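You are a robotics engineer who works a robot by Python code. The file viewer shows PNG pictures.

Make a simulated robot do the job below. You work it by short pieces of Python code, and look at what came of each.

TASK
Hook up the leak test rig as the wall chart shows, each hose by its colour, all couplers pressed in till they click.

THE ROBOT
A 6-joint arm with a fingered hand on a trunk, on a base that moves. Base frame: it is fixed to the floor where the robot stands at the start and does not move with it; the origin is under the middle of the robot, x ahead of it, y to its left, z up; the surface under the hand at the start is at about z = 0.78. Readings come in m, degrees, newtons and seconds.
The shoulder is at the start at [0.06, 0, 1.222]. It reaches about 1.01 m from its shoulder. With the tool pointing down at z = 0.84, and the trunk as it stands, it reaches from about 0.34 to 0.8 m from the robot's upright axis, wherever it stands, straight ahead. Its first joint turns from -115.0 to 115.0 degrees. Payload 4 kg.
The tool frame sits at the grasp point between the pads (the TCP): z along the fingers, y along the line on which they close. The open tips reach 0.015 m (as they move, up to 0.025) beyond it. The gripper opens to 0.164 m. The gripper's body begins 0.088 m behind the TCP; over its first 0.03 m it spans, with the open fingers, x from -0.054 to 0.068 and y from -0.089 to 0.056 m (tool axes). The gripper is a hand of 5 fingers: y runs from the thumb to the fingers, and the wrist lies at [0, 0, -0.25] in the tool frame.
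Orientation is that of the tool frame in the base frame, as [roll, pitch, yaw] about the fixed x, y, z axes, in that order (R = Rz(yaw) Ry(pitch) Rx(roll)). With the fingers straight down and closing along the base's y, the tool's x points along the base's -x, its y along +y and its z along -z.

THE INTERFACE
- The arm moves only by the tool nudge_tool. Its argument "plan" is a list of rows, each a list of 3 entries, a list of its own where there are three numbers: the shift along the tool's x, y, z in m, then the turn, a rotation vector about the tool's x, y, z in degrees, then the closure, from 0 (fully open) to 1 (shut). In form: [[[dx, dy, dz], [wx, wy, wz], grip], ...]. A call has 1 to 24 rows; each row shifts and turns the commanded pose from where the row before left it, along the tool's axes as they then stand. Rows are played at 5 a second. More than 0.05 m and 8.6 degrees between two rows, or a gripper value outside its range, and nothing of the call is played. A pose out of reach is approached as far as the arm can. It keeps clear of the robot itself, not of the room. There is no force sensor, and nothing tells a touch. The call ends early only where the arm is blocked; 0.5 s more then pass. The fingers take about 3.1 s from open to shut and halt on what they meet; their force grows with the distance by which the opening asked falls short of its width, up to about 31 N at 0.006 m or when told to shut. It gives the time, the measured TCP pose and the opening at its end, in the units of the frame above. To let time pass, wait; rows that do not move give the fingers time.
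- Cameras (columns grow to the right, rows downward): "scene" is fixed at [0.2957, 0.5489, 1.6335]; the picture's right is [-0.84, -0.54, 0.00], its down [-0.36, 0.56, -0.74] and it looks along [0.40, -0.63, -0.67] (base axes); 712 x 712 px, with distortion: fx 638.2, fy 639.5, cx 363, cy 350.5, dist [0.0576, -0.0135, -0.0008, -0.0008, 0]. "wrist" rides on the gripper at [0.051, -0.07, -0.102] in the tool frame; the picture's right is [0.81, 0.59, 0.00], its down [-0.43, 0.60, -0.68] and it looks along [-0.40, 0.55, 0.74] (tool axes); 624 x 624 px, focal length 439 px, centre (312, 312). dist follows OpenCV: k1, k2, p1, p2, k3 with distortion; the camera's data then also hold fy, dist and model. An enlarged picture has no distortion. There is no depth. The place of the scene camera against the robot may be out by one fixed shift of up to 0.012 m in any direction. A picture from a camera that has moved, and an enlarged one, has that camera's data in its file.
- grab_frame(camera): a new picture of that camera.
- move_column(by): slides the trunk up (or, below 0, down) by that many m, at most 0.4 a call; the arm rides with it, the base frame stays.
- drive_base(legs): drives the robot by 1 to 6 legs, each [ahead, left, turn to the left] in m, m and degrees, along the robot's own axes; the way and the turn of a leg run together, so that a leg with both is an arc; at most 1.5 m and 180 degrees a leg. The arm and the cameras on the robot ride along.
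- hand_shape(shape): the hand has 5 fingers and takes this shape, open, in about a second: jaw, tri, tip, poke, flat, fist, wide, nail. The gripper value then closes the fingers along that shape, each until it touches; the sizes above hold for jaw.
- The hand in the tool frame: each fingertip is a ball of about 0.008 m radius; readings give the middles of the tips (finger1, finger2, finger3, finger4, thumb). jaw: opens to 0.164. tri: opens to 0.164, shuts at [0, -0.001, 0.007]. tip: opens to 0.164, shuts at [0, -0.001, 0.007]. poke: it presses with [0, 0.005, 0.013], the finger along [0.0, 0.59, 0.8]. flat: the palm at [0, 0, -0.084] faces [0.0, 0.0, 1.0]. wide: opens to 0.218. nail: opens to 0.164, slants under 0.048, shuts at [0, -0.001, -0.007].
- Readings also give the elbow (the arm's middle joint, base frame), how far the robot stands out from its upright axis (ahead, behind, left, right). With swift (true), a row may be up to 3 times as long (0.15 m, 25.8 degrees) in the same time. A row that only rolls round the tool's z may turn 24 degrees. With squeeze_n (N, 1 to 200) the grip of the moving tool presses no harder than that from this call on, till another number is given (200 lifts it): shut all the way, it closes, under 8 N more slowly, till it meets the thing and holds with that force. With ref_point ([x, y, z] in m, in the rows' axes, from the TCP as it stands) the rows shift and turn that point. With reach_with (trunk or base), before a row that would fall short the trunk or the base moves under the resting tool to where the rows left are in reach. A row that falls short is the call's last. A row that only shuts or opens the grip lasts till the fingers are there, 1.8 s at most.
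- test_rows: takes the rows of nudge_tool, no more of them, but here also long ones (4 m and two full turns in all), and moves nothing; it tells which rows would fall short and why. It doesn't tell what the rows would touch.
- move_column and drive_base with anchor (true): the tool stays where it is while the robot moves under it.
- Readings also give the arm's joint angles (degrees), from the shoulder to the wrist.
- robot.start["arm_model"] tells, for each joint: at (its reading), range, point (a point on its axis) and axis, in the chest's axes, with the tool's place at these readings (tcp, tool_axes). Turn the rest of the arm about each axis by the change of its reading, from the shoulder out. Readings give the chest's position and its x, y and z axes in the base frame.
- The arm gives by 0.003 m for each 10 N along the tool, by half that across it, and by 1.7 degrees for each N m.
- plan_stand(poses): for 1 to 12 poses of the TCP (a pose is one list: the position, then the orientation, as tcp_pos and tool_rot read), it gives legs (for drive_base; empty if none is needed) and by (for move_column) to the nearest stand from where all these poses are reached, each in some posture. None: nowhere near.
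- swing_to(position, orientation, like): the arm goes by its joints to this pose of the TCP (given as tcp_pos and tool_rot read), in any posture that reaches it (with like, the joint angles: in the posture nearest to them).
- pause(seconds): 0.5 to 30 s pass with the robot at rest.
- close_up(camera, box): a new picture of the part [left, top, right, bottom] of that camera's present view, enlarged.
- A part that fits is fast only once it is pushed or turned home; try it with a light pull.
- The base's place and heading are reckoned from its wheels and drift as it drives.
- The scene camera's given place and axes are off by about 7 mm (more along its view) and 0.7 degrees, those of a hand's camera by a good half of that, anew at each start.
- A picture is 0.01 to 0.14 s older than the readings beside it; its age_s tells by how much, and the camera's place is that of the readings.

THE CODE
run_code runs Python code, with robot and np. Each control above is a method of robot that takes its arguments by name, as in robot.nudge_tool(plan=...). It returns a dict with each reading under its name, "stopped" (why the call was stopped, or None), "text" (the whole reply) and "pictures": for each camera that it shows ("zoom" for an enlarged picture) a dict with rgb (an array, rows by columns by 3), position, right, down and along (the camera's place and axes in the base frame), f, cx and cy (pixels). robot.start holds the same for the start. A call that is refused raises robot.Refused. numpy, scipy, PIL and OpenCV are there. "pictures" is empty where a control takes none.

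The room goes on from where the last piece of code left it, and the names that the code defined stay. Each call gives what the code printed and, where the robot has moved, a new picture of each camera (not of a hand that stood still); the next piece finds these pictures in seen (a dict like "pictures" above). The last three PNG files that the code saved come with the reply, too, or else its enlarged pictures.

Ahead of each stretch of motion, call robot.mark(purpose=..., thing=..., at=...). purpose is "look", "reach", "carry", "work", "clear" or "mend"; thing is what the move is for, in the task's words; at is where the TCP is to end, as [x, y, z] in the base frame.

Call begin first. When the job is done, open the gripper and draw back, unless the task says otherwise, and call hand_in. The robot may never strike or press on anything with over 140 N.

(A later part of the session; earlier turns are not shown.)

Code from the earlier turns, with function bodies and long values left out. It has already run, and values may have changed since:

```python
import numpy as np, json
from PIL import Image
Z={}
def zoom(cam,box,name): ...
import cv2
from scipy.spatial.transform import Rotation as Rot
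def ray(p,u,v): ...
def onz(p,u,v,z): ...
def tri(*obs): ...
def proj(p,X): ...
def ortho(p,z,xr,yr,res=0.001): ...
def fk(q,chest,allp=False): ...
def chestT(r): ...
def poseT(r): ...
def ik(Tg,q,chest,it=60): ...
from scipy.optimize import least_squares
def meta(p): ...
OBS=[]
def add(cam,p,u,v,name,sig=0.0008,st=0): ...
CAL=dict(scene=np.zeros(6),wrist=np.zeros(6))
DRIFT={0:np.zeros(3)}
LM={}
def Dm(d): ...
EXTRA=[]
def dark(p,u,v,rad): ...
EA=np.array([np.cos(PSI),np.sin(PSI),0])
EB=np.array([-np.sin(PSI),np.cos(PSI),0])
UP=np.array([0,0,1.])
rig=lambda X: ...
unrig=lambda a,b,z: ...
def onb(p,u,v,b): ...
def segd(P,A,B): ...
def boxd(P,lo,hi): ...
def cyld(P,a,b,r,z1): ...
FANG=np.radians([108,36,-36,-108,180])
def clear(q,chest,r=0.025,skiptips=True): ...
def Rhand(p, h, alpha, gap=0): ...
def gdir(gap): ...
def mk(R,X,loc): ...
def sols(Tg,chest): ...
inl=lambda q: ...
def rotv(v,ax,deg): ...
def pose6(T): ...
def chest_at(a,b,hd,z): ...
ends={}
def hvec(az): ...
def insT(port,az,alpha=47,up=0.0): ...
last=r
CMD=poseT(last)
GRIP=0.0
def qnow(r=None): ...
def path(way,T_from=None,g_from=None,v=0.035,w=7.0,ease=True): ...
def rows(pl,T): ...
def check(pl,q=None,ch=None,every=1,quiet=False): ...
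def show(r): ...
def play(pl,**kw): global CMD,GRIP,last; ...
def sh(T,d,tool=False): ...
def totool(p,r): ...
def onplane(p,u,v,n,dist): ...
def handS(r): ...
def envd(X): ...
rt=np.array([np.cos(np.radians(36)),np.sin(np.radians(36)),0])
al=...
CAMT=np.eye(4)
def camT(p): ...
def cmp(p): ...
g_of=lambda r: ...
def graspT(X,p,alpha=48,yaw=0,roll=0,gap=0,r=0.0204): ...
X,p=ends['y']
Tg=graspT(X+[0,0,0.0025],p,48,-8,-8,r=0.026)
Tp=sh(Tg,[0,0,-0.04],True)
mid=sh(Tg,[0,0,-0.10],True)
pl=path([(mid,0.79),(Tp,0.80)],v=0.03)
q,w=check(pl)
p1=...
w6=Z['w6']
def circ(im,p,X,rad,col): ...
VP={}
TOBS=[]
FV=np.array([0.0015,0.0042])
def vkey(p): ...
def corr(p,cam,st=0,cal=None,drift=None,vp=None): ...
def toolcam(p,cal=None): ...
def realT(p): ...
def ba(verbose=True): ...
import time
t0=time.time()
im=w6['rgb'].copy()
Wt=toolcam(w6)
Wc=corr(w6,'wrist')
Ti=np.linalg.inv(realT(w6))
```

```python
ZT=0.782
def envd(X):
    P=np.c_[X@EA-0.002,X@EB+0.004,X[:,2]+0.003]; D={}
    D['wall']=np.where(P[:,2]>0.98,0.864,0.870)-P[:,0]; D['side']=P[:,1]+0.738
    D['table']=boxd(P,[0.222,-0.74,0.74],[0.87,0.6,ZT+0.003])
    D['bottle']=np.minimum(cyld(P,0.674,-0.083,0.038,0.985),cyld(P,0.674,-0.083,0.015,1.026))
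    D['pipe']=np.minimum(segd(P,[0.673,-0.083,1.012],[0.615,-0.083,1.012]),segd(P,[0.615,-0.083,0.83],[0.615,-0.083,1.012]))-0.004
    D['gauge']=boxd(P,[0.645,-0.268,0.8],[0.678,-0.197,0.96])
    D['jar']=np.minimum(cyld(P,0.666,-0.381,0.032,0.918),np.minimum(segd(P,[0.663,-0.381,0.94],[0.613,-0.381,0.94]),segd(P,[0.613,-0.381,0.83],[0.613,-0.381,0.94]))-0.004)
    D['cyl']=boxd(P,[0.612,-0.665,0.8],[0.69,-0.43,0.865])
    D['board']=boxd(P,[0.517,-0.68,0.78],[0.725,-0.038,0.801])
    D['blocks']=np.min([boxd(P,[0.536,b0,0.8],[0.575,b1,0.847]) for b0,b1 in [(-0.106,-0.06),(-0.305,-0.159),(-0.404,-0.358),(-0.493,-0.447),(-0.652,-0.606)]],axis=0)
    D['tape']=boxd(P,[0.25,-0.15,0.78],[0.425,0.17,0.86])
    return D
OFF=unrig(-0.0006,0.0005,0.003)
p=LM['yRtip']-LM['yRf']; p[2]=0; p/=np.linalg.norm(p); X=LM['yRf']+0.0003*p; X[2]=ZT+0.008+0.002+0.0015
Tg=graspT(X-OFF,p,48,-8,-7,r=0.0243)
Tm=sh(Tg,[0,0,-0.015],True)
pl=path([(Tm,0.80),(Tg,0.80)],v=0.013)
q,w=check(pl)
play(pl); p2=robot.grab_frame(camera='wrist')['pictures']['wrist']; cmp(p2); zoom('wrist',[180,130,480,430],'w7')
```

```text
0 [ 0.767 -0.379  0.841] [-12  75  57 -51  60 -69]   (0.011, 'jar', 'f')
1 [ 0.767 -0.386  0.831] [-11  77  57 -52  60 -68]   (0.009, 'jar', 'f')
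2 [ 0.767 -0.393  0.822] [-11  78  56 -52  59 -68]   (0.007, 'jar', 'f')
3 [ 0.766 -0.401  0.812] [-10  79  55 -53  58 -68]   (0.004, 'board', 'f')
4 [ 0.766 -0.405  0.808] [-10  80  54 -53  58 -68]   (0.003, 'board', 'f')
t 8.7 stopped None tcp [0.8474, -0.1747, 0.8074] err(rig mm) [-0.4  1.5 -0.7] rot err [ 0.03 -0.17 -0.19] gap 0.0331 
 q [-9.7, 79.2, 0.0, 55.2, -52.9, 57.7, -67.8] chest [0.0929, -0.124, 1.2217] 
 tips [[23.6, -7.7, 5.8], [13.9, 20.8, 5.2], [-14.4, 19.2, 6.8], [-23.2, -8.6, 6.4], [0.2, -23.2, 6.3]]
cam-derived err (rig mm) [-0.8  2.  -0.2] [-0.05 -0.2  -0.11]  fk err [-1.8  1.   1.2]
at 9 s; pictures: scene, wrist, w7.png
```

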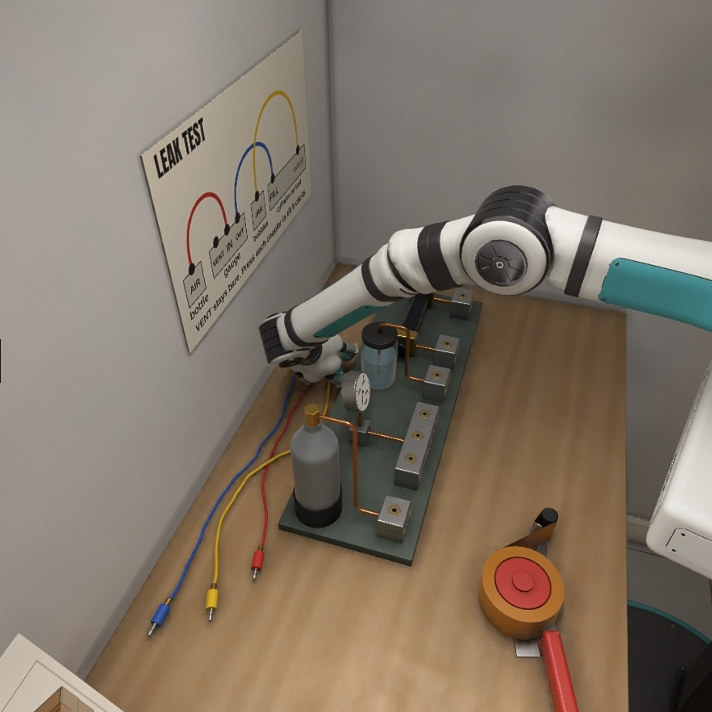

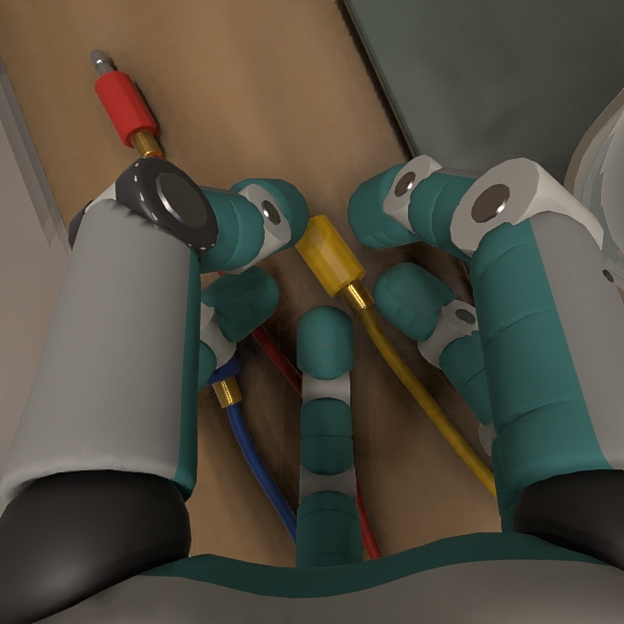

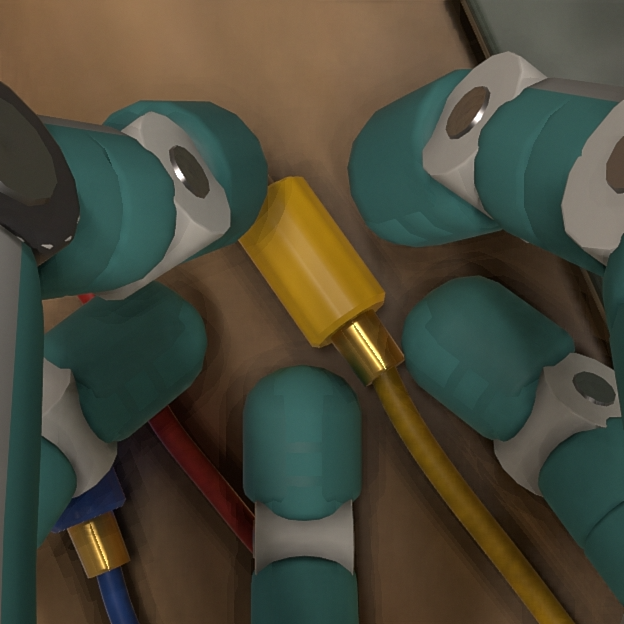

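```python
T1=sh(CMD,-UP*0.0018-p*0.0008)
play([(sh(CMD,-UP*0.0009-p*0.0004),0.845),(T1,0.89),(T1,0.89)])
zoom('wrist',[180,130,480,430],'w8')
```

```text
t 10.6 stopped None tcp [0.848, -0.1744, 0.8071] err(rig mm) [0.5 0.8 0.8] rot err [ 0.02 -0.03 -0.18] gap 0.0193 
 q [-9.8, 79.5, 0.0, 54.9, -53.0, 57.7, -67.8] chest [0.0929, -0.1241, 1.2217] 
 tips [[9.1, -3.7, 1.8], [6.6, 9.8, 2.2], [-6.4, 8.1, 3.5], [-8.6, -4.4, 2.9], [-0.2, -12.4, 3.8]]
at 11 s; pictures: scene, wrist, w8.png
```

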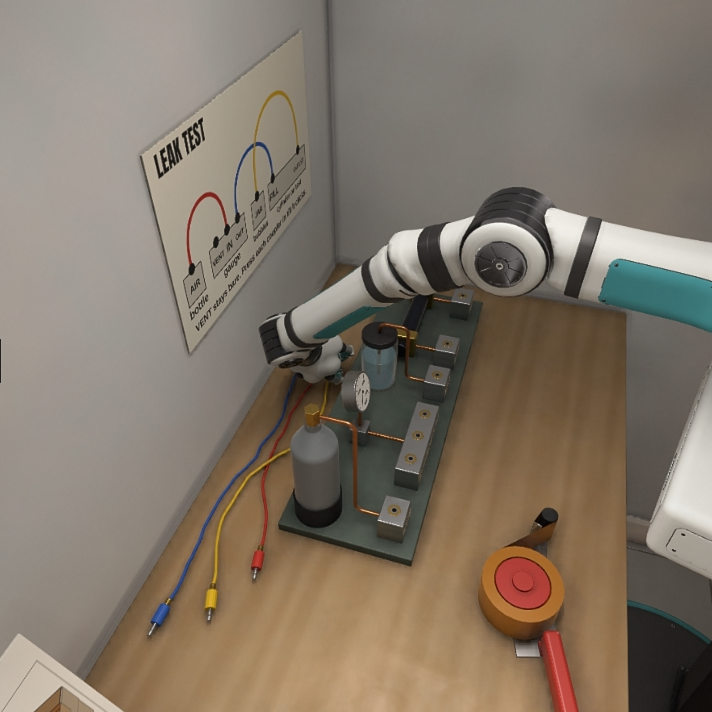

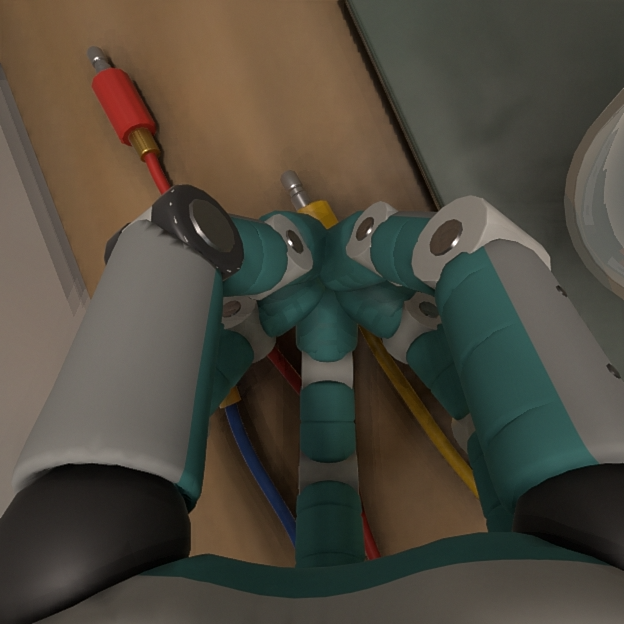

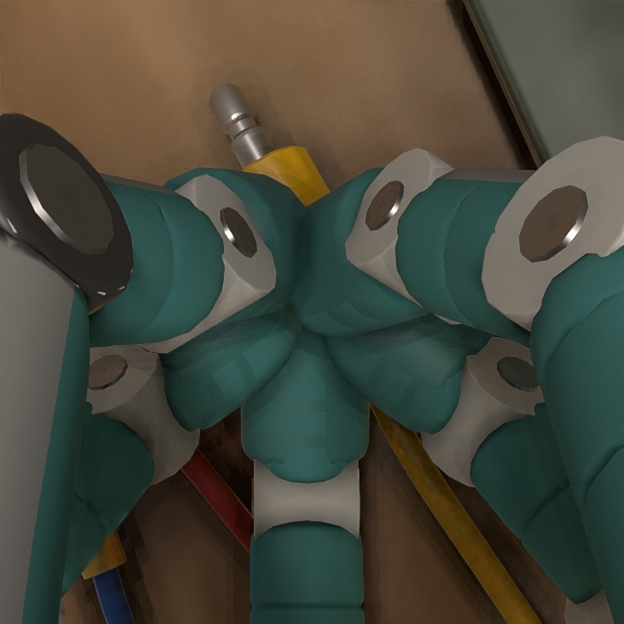

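```python
ZT=0.7803
w8=Z['w8']; w7=Z['w7']
print('before',rig(onz(corr(w7,'wrist'),387,372,ZT+0.0075)),'now tip',rig(onz(corr(w8,'wrist'),226,100,ZT+0.0075)),'front',rig(onz(corr(w8,'wrist'),262,176,ZT+0.0075)))
tipn=onz(corr(w8,'wrist'),226,100,ZT+0.0075); fr=onz(corr(w8,'wrist'),262,176,ZT+0.0075)
X=tipn-p*0.049; X[2]=ZT+0.008+0.0035
robot.mark(purpose='mend',thing='yellow hose coupler',at=[float(x) for x in X])
Tg=graspT(X-unrig(-0.0005,0.001,0),p,52,-8,-5,r=0.0243)
play([(sh(CMD,UP*0.002),0.83),(sh(Tg,UP*0.001),0.78),(Tg,0.78),(Tg,0.78)])
p2=robot.grab_frame(camera='wrist')['pictures']['wrist']; cmp(p2); zoom('wrist',[180,130,480,430],'w9')
```

```text
before [ 0.7609 -0.3914  0.7878] now tip [ 0.7673 -0.4457  0.7878] front [ 0.7667 -0.431   0.7878]
t 11.8 stopped None tcp [0.8455, -0.1814, 0.8103] err(rig mm) [1.5 1.  1.6] rot err [ 0.12 -0.16 -0.2 ] gap 0.0368 
 q [-8.0, 76.2, 0.0, 59.2, -50.4, 53.2, -68.7] chest [0.0931, -0.1241, 1.2217] 
 tips [[25.3, -8.4, 7.1], [13.3, 18.7, 5.8], [-14.8, 21.2, 6.0], [-24.6, -8.8, 6.5], [0.7, -25.8, 6.1]]
cam-derived err (rig mm) [1.1 0.1 1.5] [-0.02 -0.16 -0.22]  fk err [-0.   1.   1.8]
at 12 s; pictures: scene, wrist, w9.png
```

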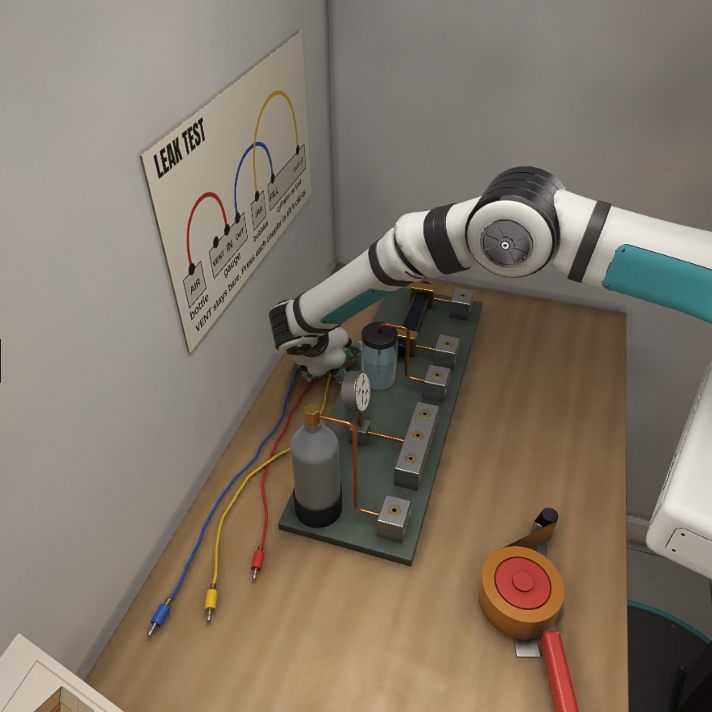

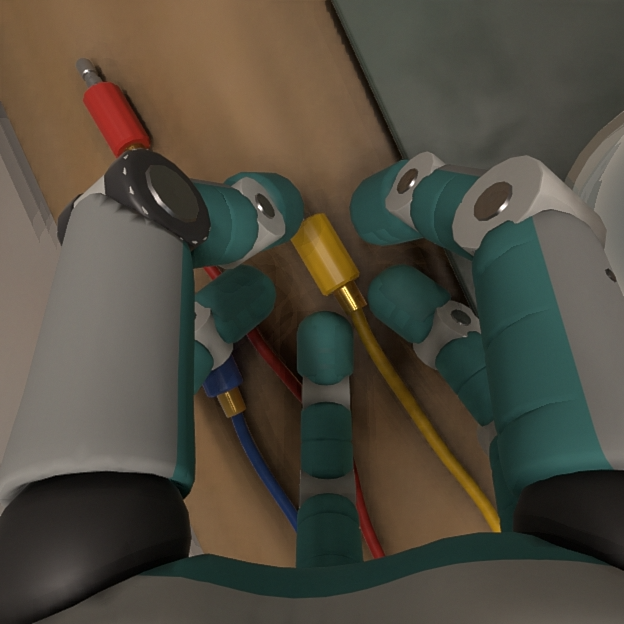

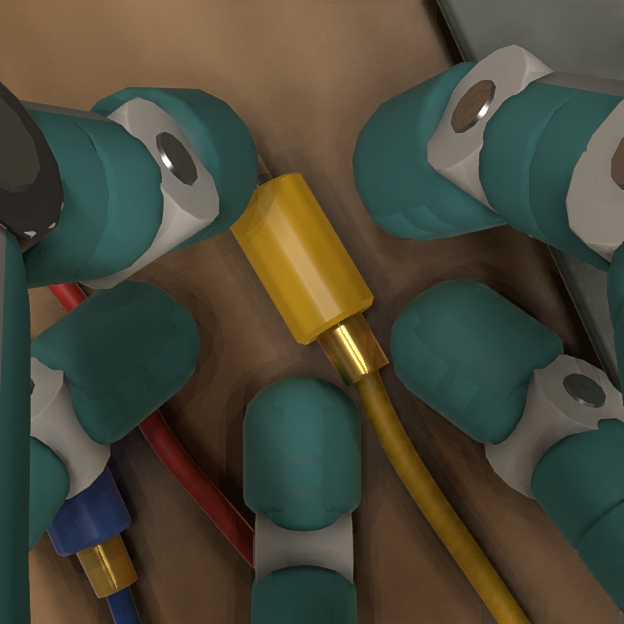

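```python
def tipsW(T,r=None): return np.array([rig(T[:3,:3]@np.array(t)+T[:3,3]) for t in (r or last)['fingertips']])
def estT(p):
    T=CMD.copy(); T[:3,3]=(poseT(last)[:3,3]+1.5*realT(p)[:3,3]+0.5*fk(qnow(),chestT(last))[:3,3])/3
    T[:3,:3]=Rot.from_matrix([poseT(last)[:3,:3],realT(p)[:3,:3]]).mean().as_matrix(); return T
Te=estT(p2); print(tipsW(Te)-[0,0,ZT+0.008])
w9=Z['w9']; wc=corr(w9,'wrist')
F=onz(wc,369,373,ZT+0.0075); B=onz(wc,266,197,ZT+0.0075); print('ferr end',rig(F),'front',rig(B),np.linalg.norm(F-B))
print('board edge',[rig(onz(wc,*uv,ZT+0.016)) for uv in [(438,2),(470,60),(552,240),(615,385)]])
Wt=toolcam(w9)
X2=onplane(Wt,583,389,gdir(126),0.009); print('DIP2',X2,rig(Te[:3,:3]@(X2-0.009*gdir(126))+Te[:3,3]))
ch=chestT(last)
for sa,yaw,roll in [(0,-8,-5),(0.004,-10,-3),(0.005,-12,-2),(0.006,-12,0)]:
    Xn=F+EA*sa; Xn[2]=ZT+0.0085
    Tg=graspT(Xn,p,52,yaw,roll,r=0.0225); q,e=ik(Tg,qnow(),ch)
    T=fk(q,ch);H=handS(0.0225);Xs=H[:,:3]@T[:3,:3].T+T[:3,3];D=envd(Xs)
    print(sa,yaw,roll,{k:float(round((D[k]-H[:,3]).min(),4)) for k in ('jar','board','wall','gauge')})
```

```text
[[ 0.7369 -0.4222  0.0238]
 [ 0.746  -0.3994  0.0071]
 [ 0.7737 -0.3958  0.003 ]
 [ 0.7865 -0.419   0.0201]
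 [ 0.7631 -0.4336  0.0331]]
ferr end [ 0.7615 -0.3982  0.7878] front [ 0.7652 -0.4331  0.7878] 0.03511149369423913
board edge [array([ 0.7264, -0.4453,  0.7963]), array([ 0.7257, -0.4353,  0.7963]), array([ 0.7256, -0.4057,  0.7963]), array([ 0.726 , -0.3821,  0.7963])]
DIP2 [ 0.0294  0.0251 -0.0121] [ 0.7367 -0.3797  0.8031]
0 -8 -5 {'jar': 0.0044, 'board': 0.002, 'wall': 0.0383, 'gauge': 0.0443}
0.004 -10 -3 {'jar': 0.0056, 'board': 0.0035, 'wall': 0.0367, 'gauge': 0.0463}
0.005 -12 -2 {'jar': 0.0052, 'board': 0.0041, 'wall': 0.0344, 'gauge': 0.0481}
0.006 -12 0 {'jar': 0.0041, 'board': 0.0032, 'wall': 0.0398, 'gauge': 0.0436}
at 12 s; pictures: none, as the robot has not moved
```

```python
OFF=unrig(0.0005,0.0008,0.001)
Xn=F+EA*0.006+p*0.0012; Xn[2]=ZT+0.0088
Ta=graspT(Xn-OFF+UP*0.001,p,52,-12,-1,r=0.0255)
Tb=graspT(Xn-OFF,p,52,-12,-1,r=0.022)
pl=path([(Ta,0.78)],v=0.004,w=2.5,ease=False)+[(sh(Tb,UP*0.0008),g_of(0.0235)),(Tb,g_of(0.022))]
play(pl,squeeze_n=8)
p2=robot.grab_frame(camera='wrist')['pictures']['wrist']; cmp(p2); zoom('wrist',[180,130,480,430],'w10')
print(tipsW(estT(p2))-[0,0,ZT+0.008])
```

```text
t 13.8 stopped None tcp [0.8515, -0.1805, 0.8046] err(rig mm) [0.5 0.4 0.7] rot err [ 0.1   0.06 -0.25] gap 0.0284 
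 q [-8.0, 77.5, 0.0, 57.4, -50.2, 52.9, -63.7] chest [0.093, -0.1242, 1.2217] 
 tips [[16.7, -6.4, 4.7], [11.4, 14.2, 4.6], [-11.0, 15.4, 3.6], [-17.3, -5.7, 3.2], [0.2, -20.1, 5.8]]
cam-derived err (rig mm) [-0.1  0.4 -0.7] [ 0.06 -0.06 -0.31]  fk err [-1.5  1.3  0.8]
[[ 0.7505 -0.4177  0.0162]
 [ 0.7556 -0.4014  0.0035]
 [ 0.7781 -0.4     0.0031]
 [ 0.7845 -0.4165  0.0163]
 [ 0.767  -0.4293  0.0235]]
at 14 s; pictures: scene, wrist, w10.png
```

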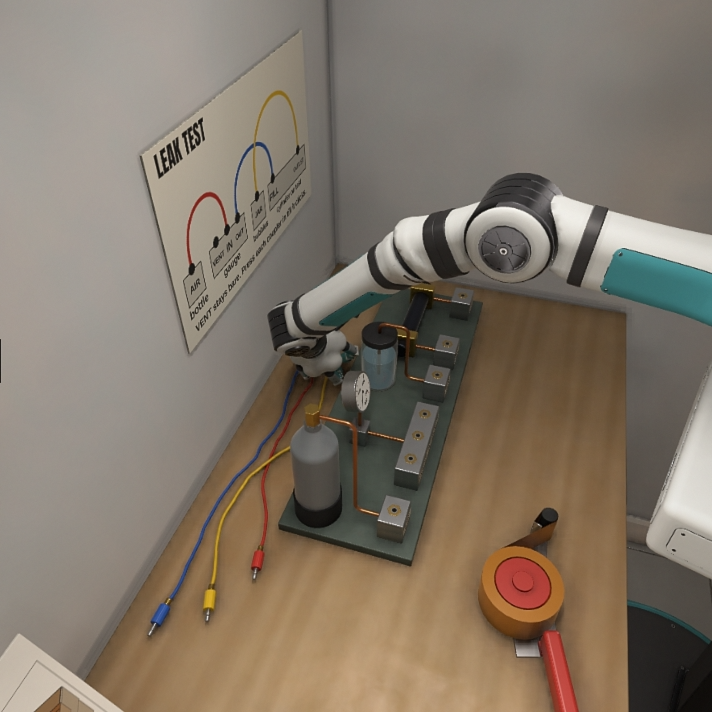

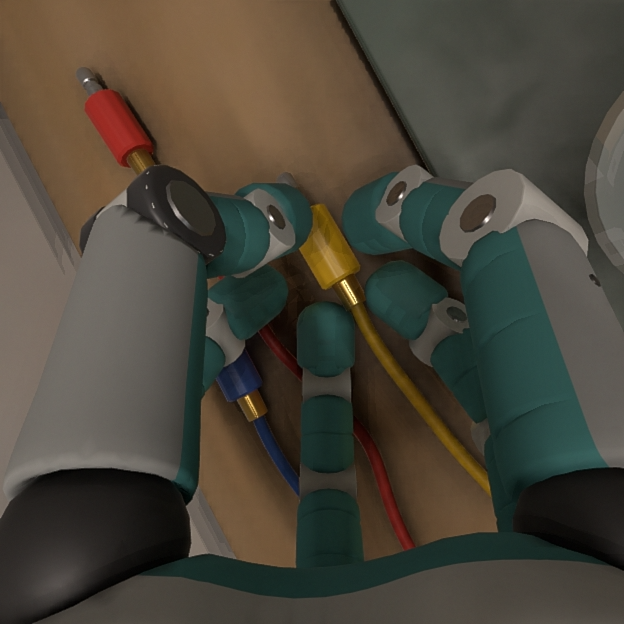

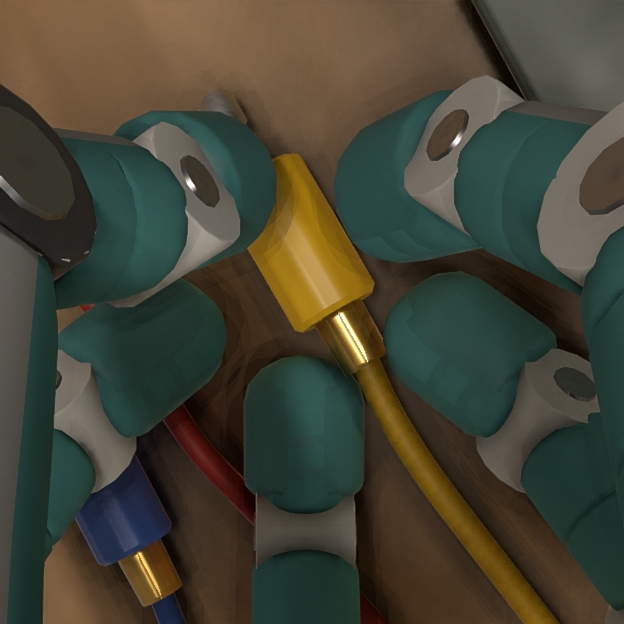

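```python
w10=Z['w10']; Te=estT(p2); Wt=toolcam(w10)
Ri=Te[:3,:3].T; nz=Ri@UP; 
def ontable_t(W,Te,u,v,h=0.0075): return onplane(W,u,v,Te[:3,:3].T@UP,ZT+h-Te[2,3])
Ft=ontable_t(Wt,Te,370,367); St=ontable_t(Wt,Te,335,312); Pt=ontable_t(Wt,Te,222,108)
print(Ft,St,Pt,np.linalg.norm(Ft-St),np.linalg.norm(Ft-Pt))
d=(Pt-Ft)/np.linalg.norm(Pt-Ft); print('dir',d)
for t in last['fingertips']:
    v=np.array(t)-Ft; print('along',round(v@d*1000,1),'radial',round(np.linalg.norm(v-(v@d)*d)*1000,1),'height',round(v@nz*1000,1))
im=w10['rgb'].copy()
for t in last['fingertips']: circ(im,Wt,np.array(t),0.008,(255,0,0))
for s,rad in [(0,0.004),(0.01,0.0075),(0.036,0.0075),(0.049,0.003)]: circ(im,Wt,Ft+s*d,rad,(255,255,255))
Image.fromarray(im).resize((936,936),Image.BICUBIC).save('ov.png')
```

```text
[-0.0001  0.0185  0.006 ] [-0.001   0.0101  0.0126] [-0.0018 -0.0204  0.0364] 0.010701375721284 0.04941294738134949
dir [-0.0356 -0.7871  0.6158]
along 18.2 radial 23.9 height 16.7
along 2.1 radial 12.2 height 4.0
along 1.4 radial 11.5 height 3.6
along 18.0 radial 23.9 height 16.8
along 30.3 radial 24.0 height 24.0
at 14 s; pictures: ov.png
```

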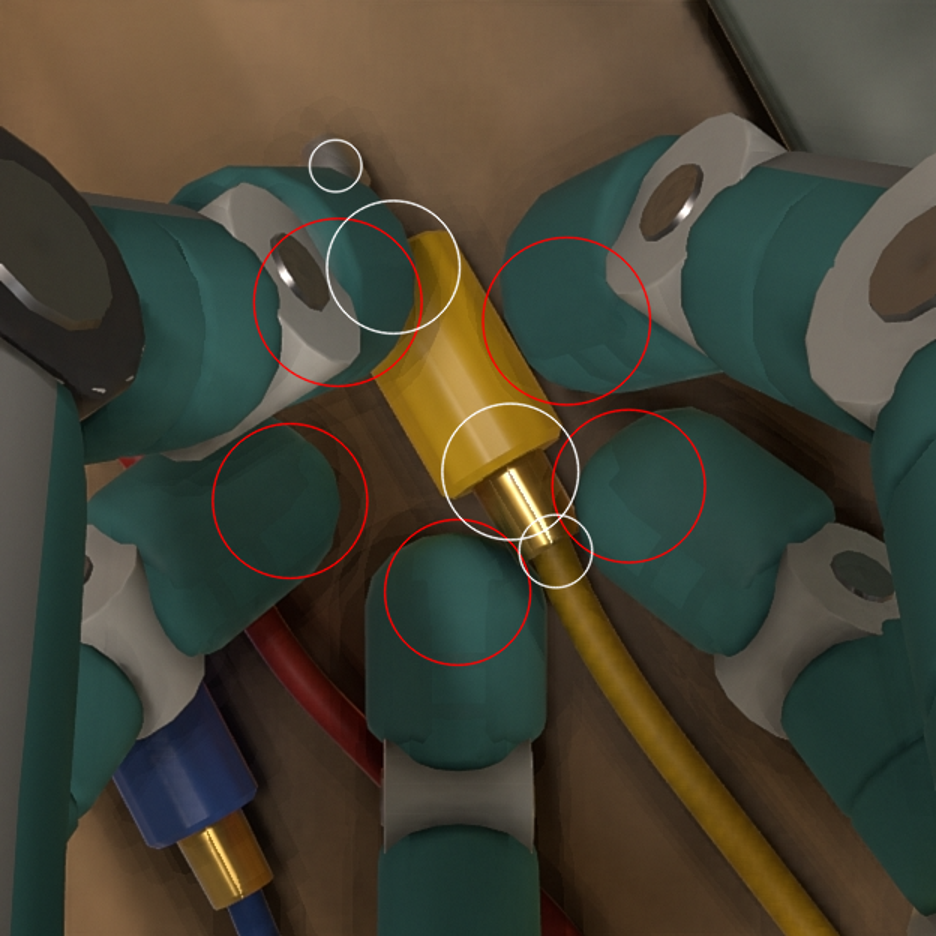

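```python
r=robot.grab_frame(camera='wrist'); print(r.keys()); print(r['text'])
last=robot.pause(seconds=0.5); show(last)
zoom('wrist',[180,130,480,430],'w11')
```

```text
dict_keys(['stopped', 'text', 'taken', 'pictures'])
taken
t 14.6 stopped None tcp [0.8515, -0.1804, 0.8049] err(rig mm) [0.5 0.5 1. ] rot err [ 0.1  -0.02 -0.18] gap 0.027 
 q [-8.0, 77.4, 0.0, 57.4, -50.2, 52.9, -63.7] chest [0.0928, -0.1242, 1.2217] 
 tips [[20.7, -6.2, 7.0], [13.0, 18.0, 6.9], [-12.2, 16.2, 6.0], [-21.2, -7.3, 7.7], [0.0, -22.2, 7.4]]
at 15 s; pictures: scene, wrist, w11.png
```

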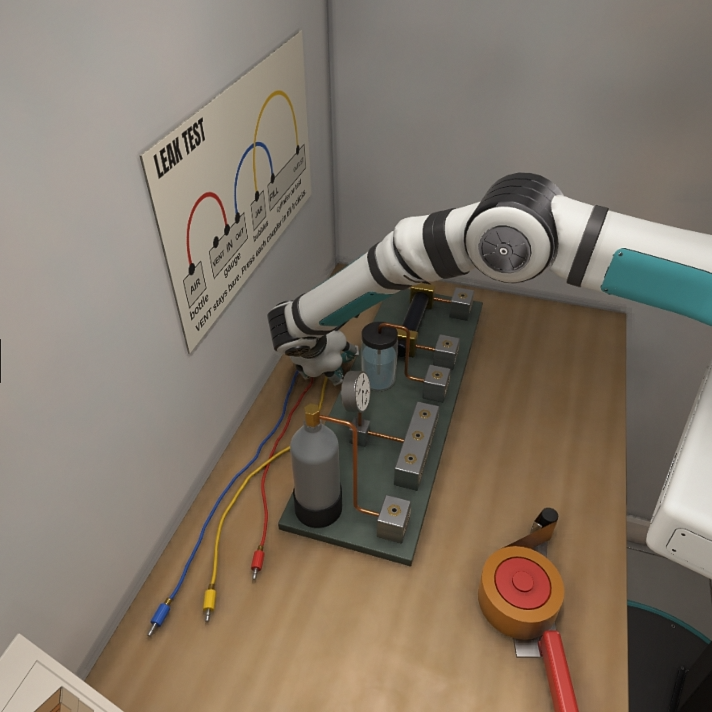

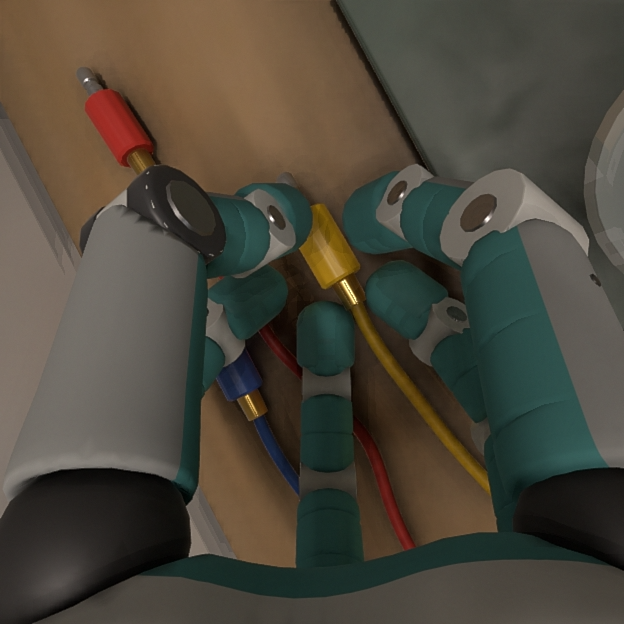

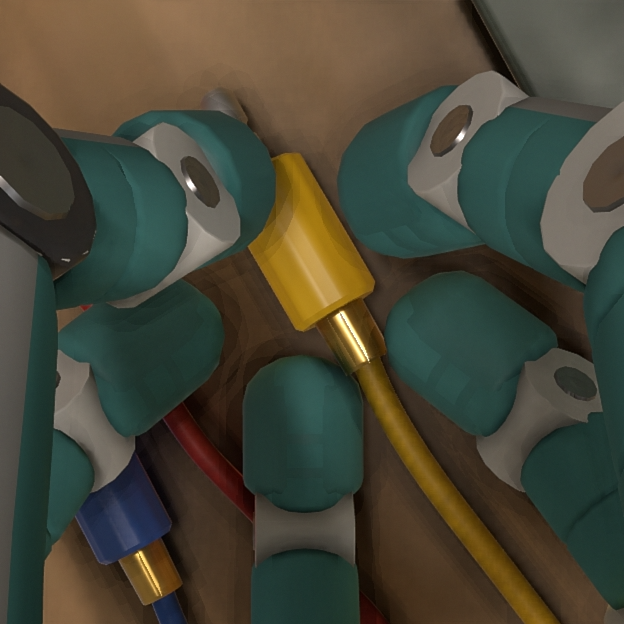

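```python
ph=rotv(p,UP,-12)
T1=sh(CMD,ph*0.0013-UP*0.0003); T2=sh(CMD,ph*0.0013-UP*0.0011)
play([(T1,GRIP),(T2,g_of(0.0185)),(T2,g_of(0.0185)),(T2,g_of(0.0185)),(T2,g_of(0.0185))],squeeze_n=8)
zoom('wrist',[180,130,480,430],'w12')
```

```text
t 16.3 stopped None tcp [0.851, -0.1813, 0.8041] err(rig mm) [-0.2  1.1  1.3] rot err [ 0.1  -0.02 -0.18] gap 0.0207 
 q [-7.9, 77.6, 0.0, 57.3, -50.3, 52.9, -63.7] chest [0.0927, -0.1243, 1.2217] 
 tips [[17.0, -4.9, 6.2], [11.7, 15.9, 7.5], [-11.3, 15.0, 6.6], [-17.4, -6.3, 6.4], [0.7, -19.6, 5.9]]
at 16 s; pictures: scene, wrist, w12.png
```

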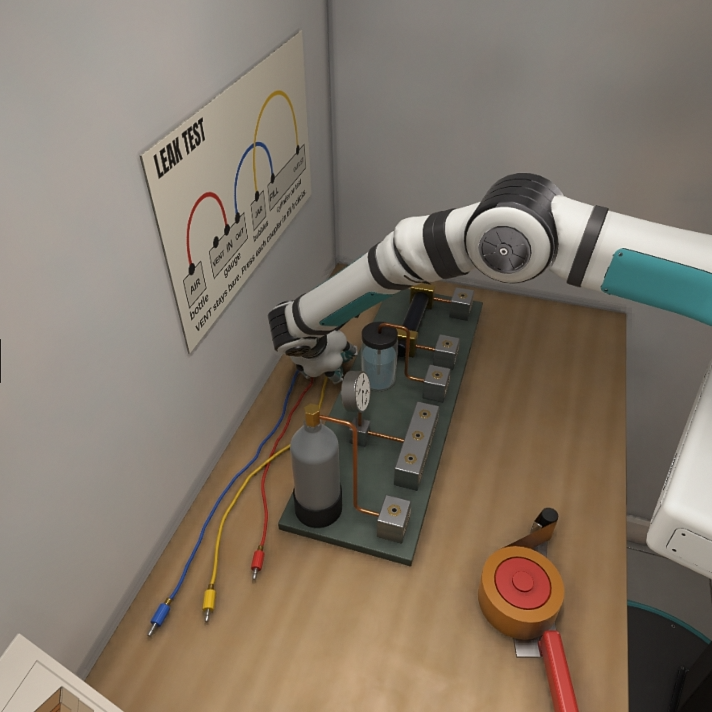

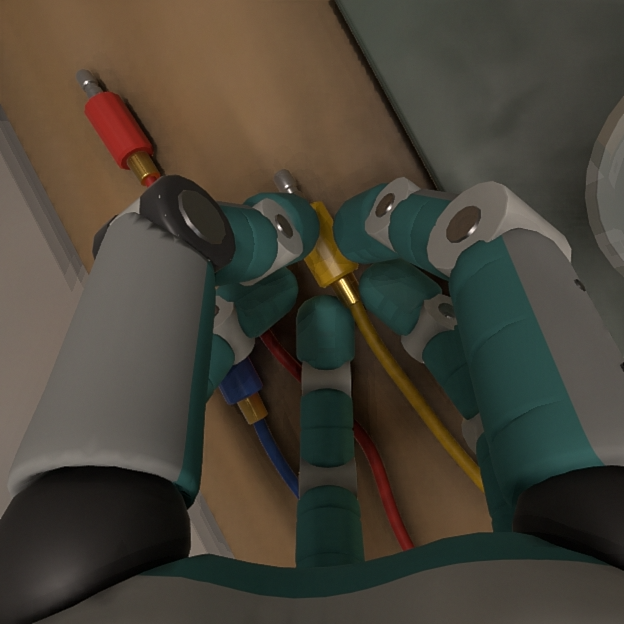

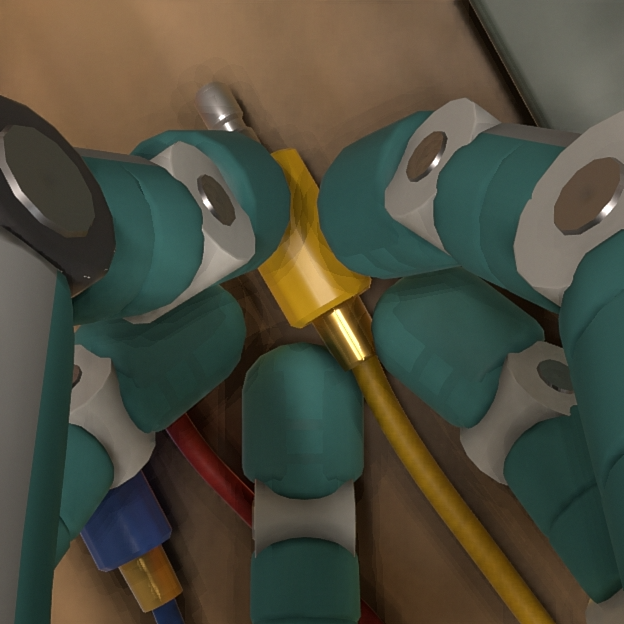

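```python
g=g_of(0.015)
robot.mark(purpose='carry',thing='yellow hose coupler',at=[float(x) for x in LM['OUTLET']+[0,0,0.045]])
play([(sh(CMD,UP*0.0002),g),(sh(CMD,UP*0.0005),g),(sh(CMD,UP*0.003),g),(sh(CMD,UP*0.008),g),(sh(CMD,UP*0.008),g)],squeeze_n=8)
zoom('wrist',[180,130,480,430],'w13')
```

```text
t 22.3 stopped None tcp [0.8499, -0.1807, 0.8116] err(rig mm) [-1.1  2.   0.8] rot err [ 0.1  -0.02 -0.18] gap 0.0189 
 q [-8.0, 76.4, 0.0, 58.3, -50.2, 53.0, -63.9] chest [0.0929, -0.1242, 1.2217] 
 tips [[8.9, -3.9, 2.7], [9.6, 8.9, 5.1], [-10.2, 9.1, 4.6], [-8.5, -3.9, 2.5], [0.2, -11.1, 4.2]]
at 22 s; pictures: scene, wrist, w13.png
```

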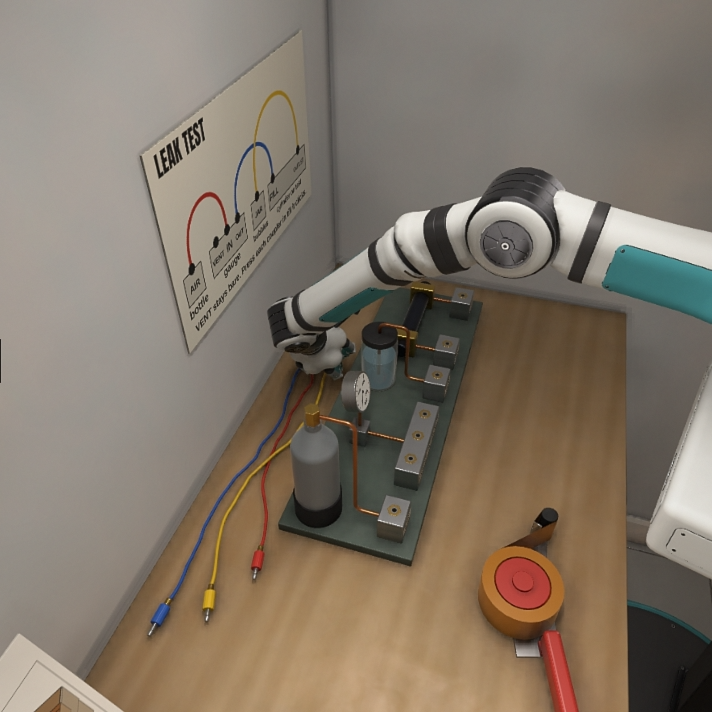

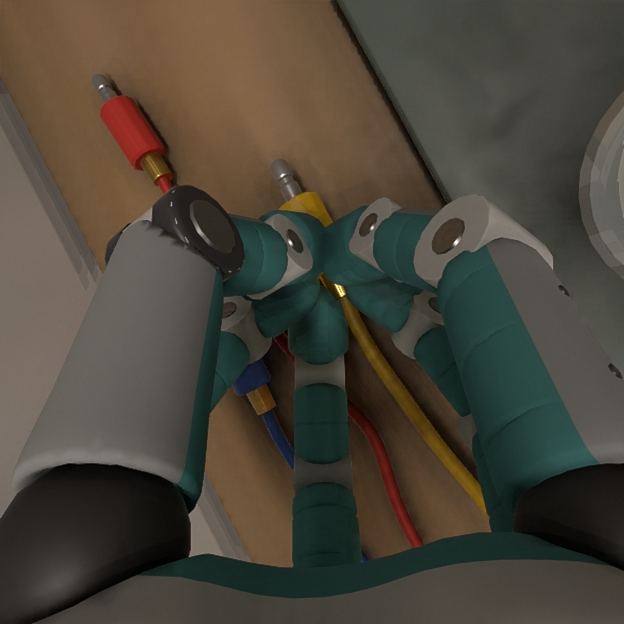

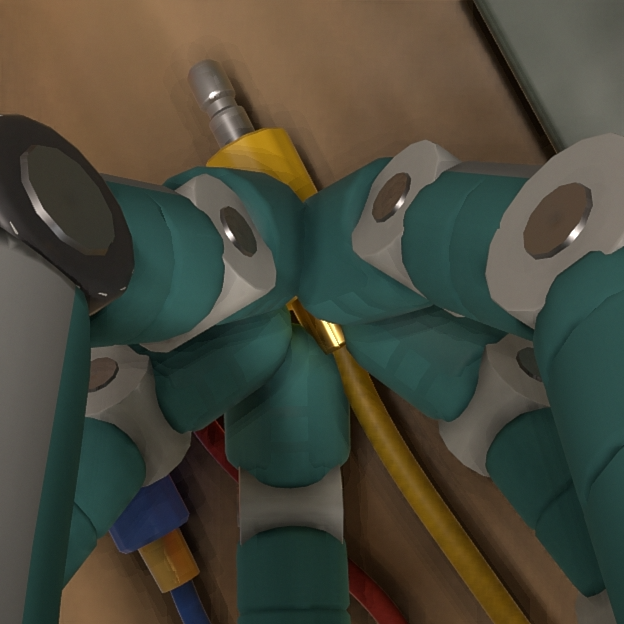

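```python
pl=path([(sh(CMD,UP*0.04+EA*0.004),GRIP)],v=0.012)
play(pl)
zoom('wrist',[180,130,480,430],'w14');zoom('scene',[250,300,400,450],'s14')
```

```text
t 23.7 stopped None tcp [0.8539, -0.1803, 0.853] err(rig mm) [-1.2  1.2  2.2] rot err [ 0.1  -0.02 -0.18] gap 0.0189 
 q [-8.0, 71.5, 0.0, 61.2, -49.1, 54.3, -65.7] chest [0.0929, -0.1241, 1.2217] 
 tips [[8.9, -3.9, 2.7], [9.6, 8.9, 5.1], [-10.2, 9.1, 4.6], [-8.5, -3.9, 2.5], [0.2, -11.1, 4.2]]
at 24 s; pictures: scene, wrist, w14.png, s14.png
```

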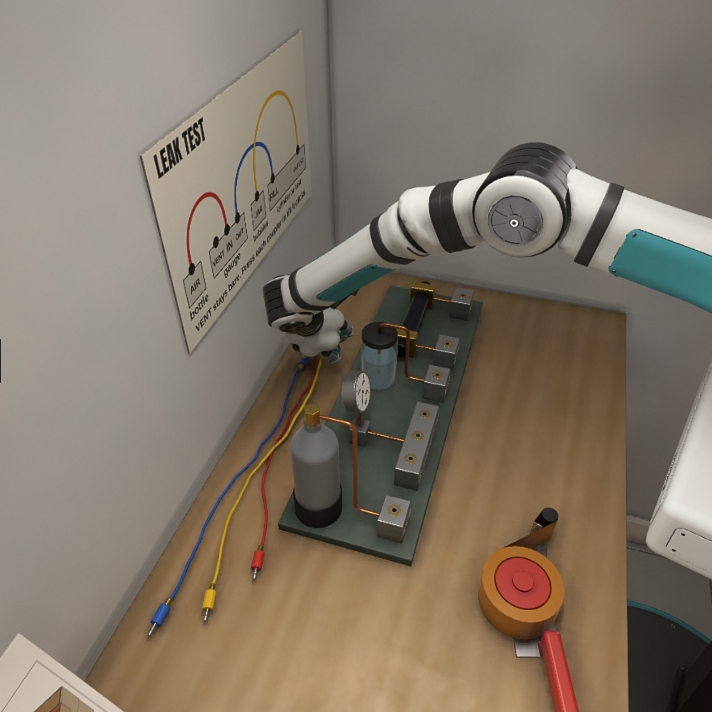

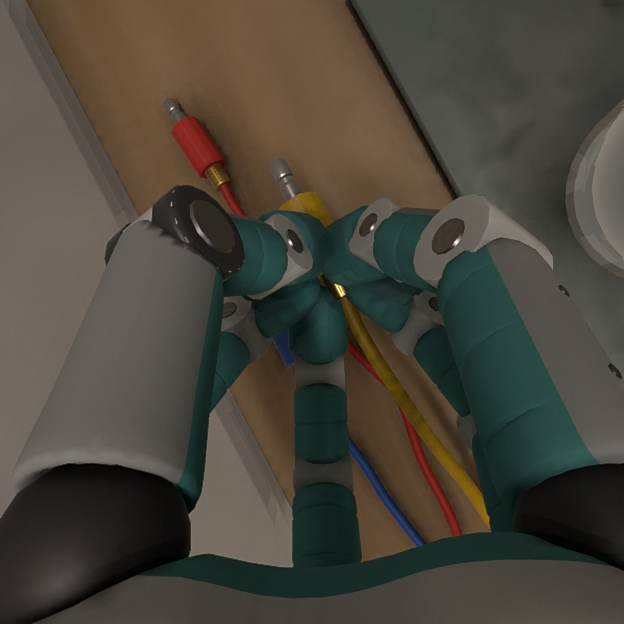

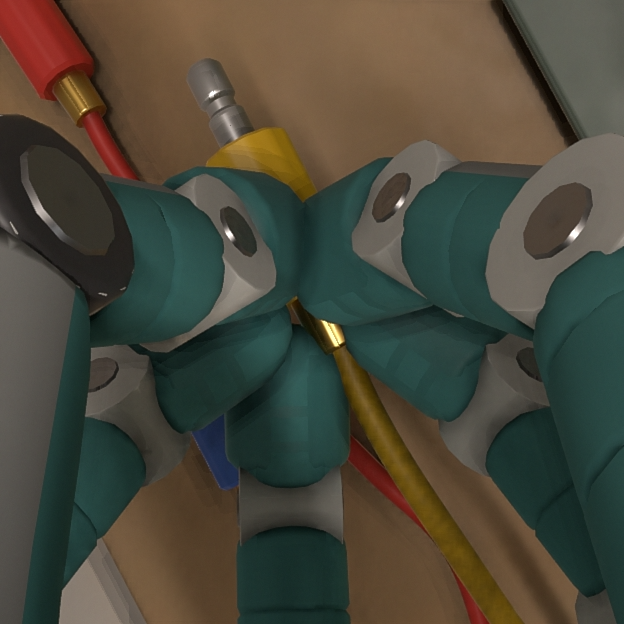

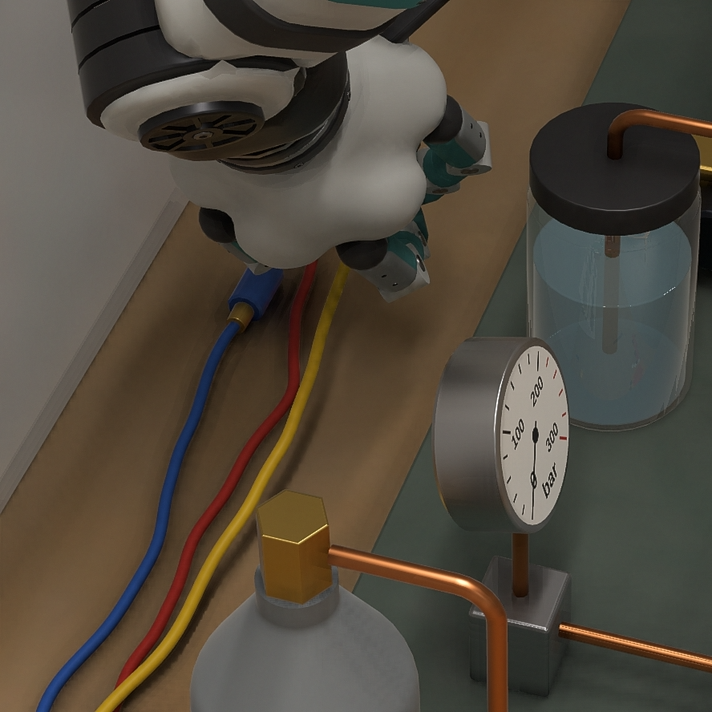

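```python
w14=Z['w14']; Wt=toolcam(w14)
Fh=onplane(Wt,338,345,np.array([1.,0,0]),-0.0003); Ph=onplane(Wt,207,77,np.array([1.,0,0]),-0.0015); print(Fh,Ph,np.linalg.norm(Ph-Fh),np.degrees(np.arccos((Ph-Fh)[2]/np.linalg.norm(Ph-Fh))))
def at(T,a,b,z,R=None):
    T=T.copy(); T[:3,3]=unrig(a,b,z)
    if R is not None: T[:3,:3]=R
    return T
def Rg(az,pitch,gap=0):
    # hand as at a grasp: pin level, pointing az degrees from the rig's right (-b) toward the wall; tool pitched down
    return Rhand(rotv(-EB,UP,az),UP,pitch,gap)
W1=at(CMD,0.768,-0.405,0.98,Rg(5,50)); W2=at(CMD,0.75,-0.365,1.18,Rg(18,42))
pl=path([(W1,GRIP),(W2,GRIP)],v=0.028)
q,w=check(pl,every=2)
if inl(q) and w[0]>0.005:
    play(pl)
```

```text
[-0.0003  0.0091  0.0028] [-0.0015 -0.025   0.0396] 0.050191184197778266 42.86096320000731
0 [ 0.771 -0.412  0.865] [ -8  70  62 -49  54 -66]   (0.011, 'jar', 'f')
2 [ 0.77  -0.409  0.921] [ -8  62  69 -50  54 -68]   (0.034, 'jar', 'f')
4 [ 0.768 -0.405  0.976] [ -9  55  74 -51  54 -70]   (0.036, 'wall', 'f')
6 [ 0.765 -0.399  1.031] [-10  48  79 -53  54 -72]   (0.04, 'wall', 'f')
8 [ 0.761 -0.389  1.085] [-11  41  84 -55  55 -74]   (0.047, 'wall', 'f')
10 [ 0.755 -0.376  1.14 ] [-12  34  87 -56  56 -77]   (0.055, 'wall', 'f')
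12 [ 0.75  -0.365  1.18 ] [-13  30  89 -57  56 -79]   (0.061, 'wall', 'f')
t 26.7 stopped None tcp [0.8194, -0.1399, 1.1815] err(rig mm) [-1.7  2.9  1.5] rot err [-0.2  -0.18  0.1 ] gap 0.0188 
 q [-13.5, 29.1, 0.0, 89.7, -56.5, 56.3, -79.2] chest [0.0922, -0.1248, 1.2225] 
 tips [[8.9, -3.9, 2.7], [9.6, 8.9, 5.1], [-10.2, 9.1, 4.6], [-8.5, -3.9, 2.5], [0.2, -11.1, 4.2]]
at 27 s; pictures: scene, wrist
```

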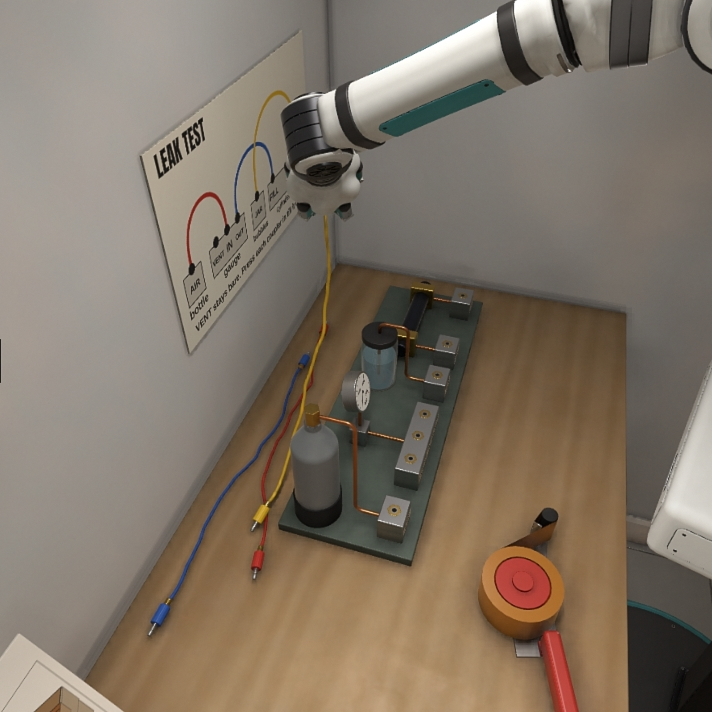

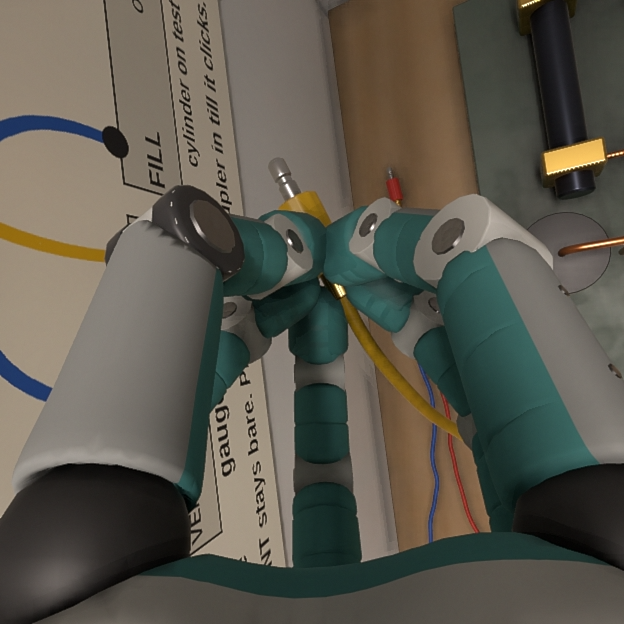

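```python
def column(by):
    global last,CMD
    last=robot.move_column(by=by); CMD=sh(CMD,UP*by); show(last)
column(0.2)
zoom('scene',[230,100,480,480],'s15')
```

```text
t 30.1 stopped None tcp [0.8195, -0.1409, 1.3805] err(rig mm) [-1.9  1.9  0.5] rot err [-0.1  -0.25  0.18] gap 0.0188 
 q [-13.6, 29.2, 0.0, 89.7, -56.5, 56.4, -79.1] chest [0.0934, -0.1247, 1.4197] 
 tips [[8.9, -3.9, 2.7], [9.6, 8.9, 5.1], [-10.2, 9.1, 4.6], [-8.5, -3.9, 2.5], [0.2, -11.1, 4.2]]
at 30 s; pictures: scene, wrist, s15.png
```

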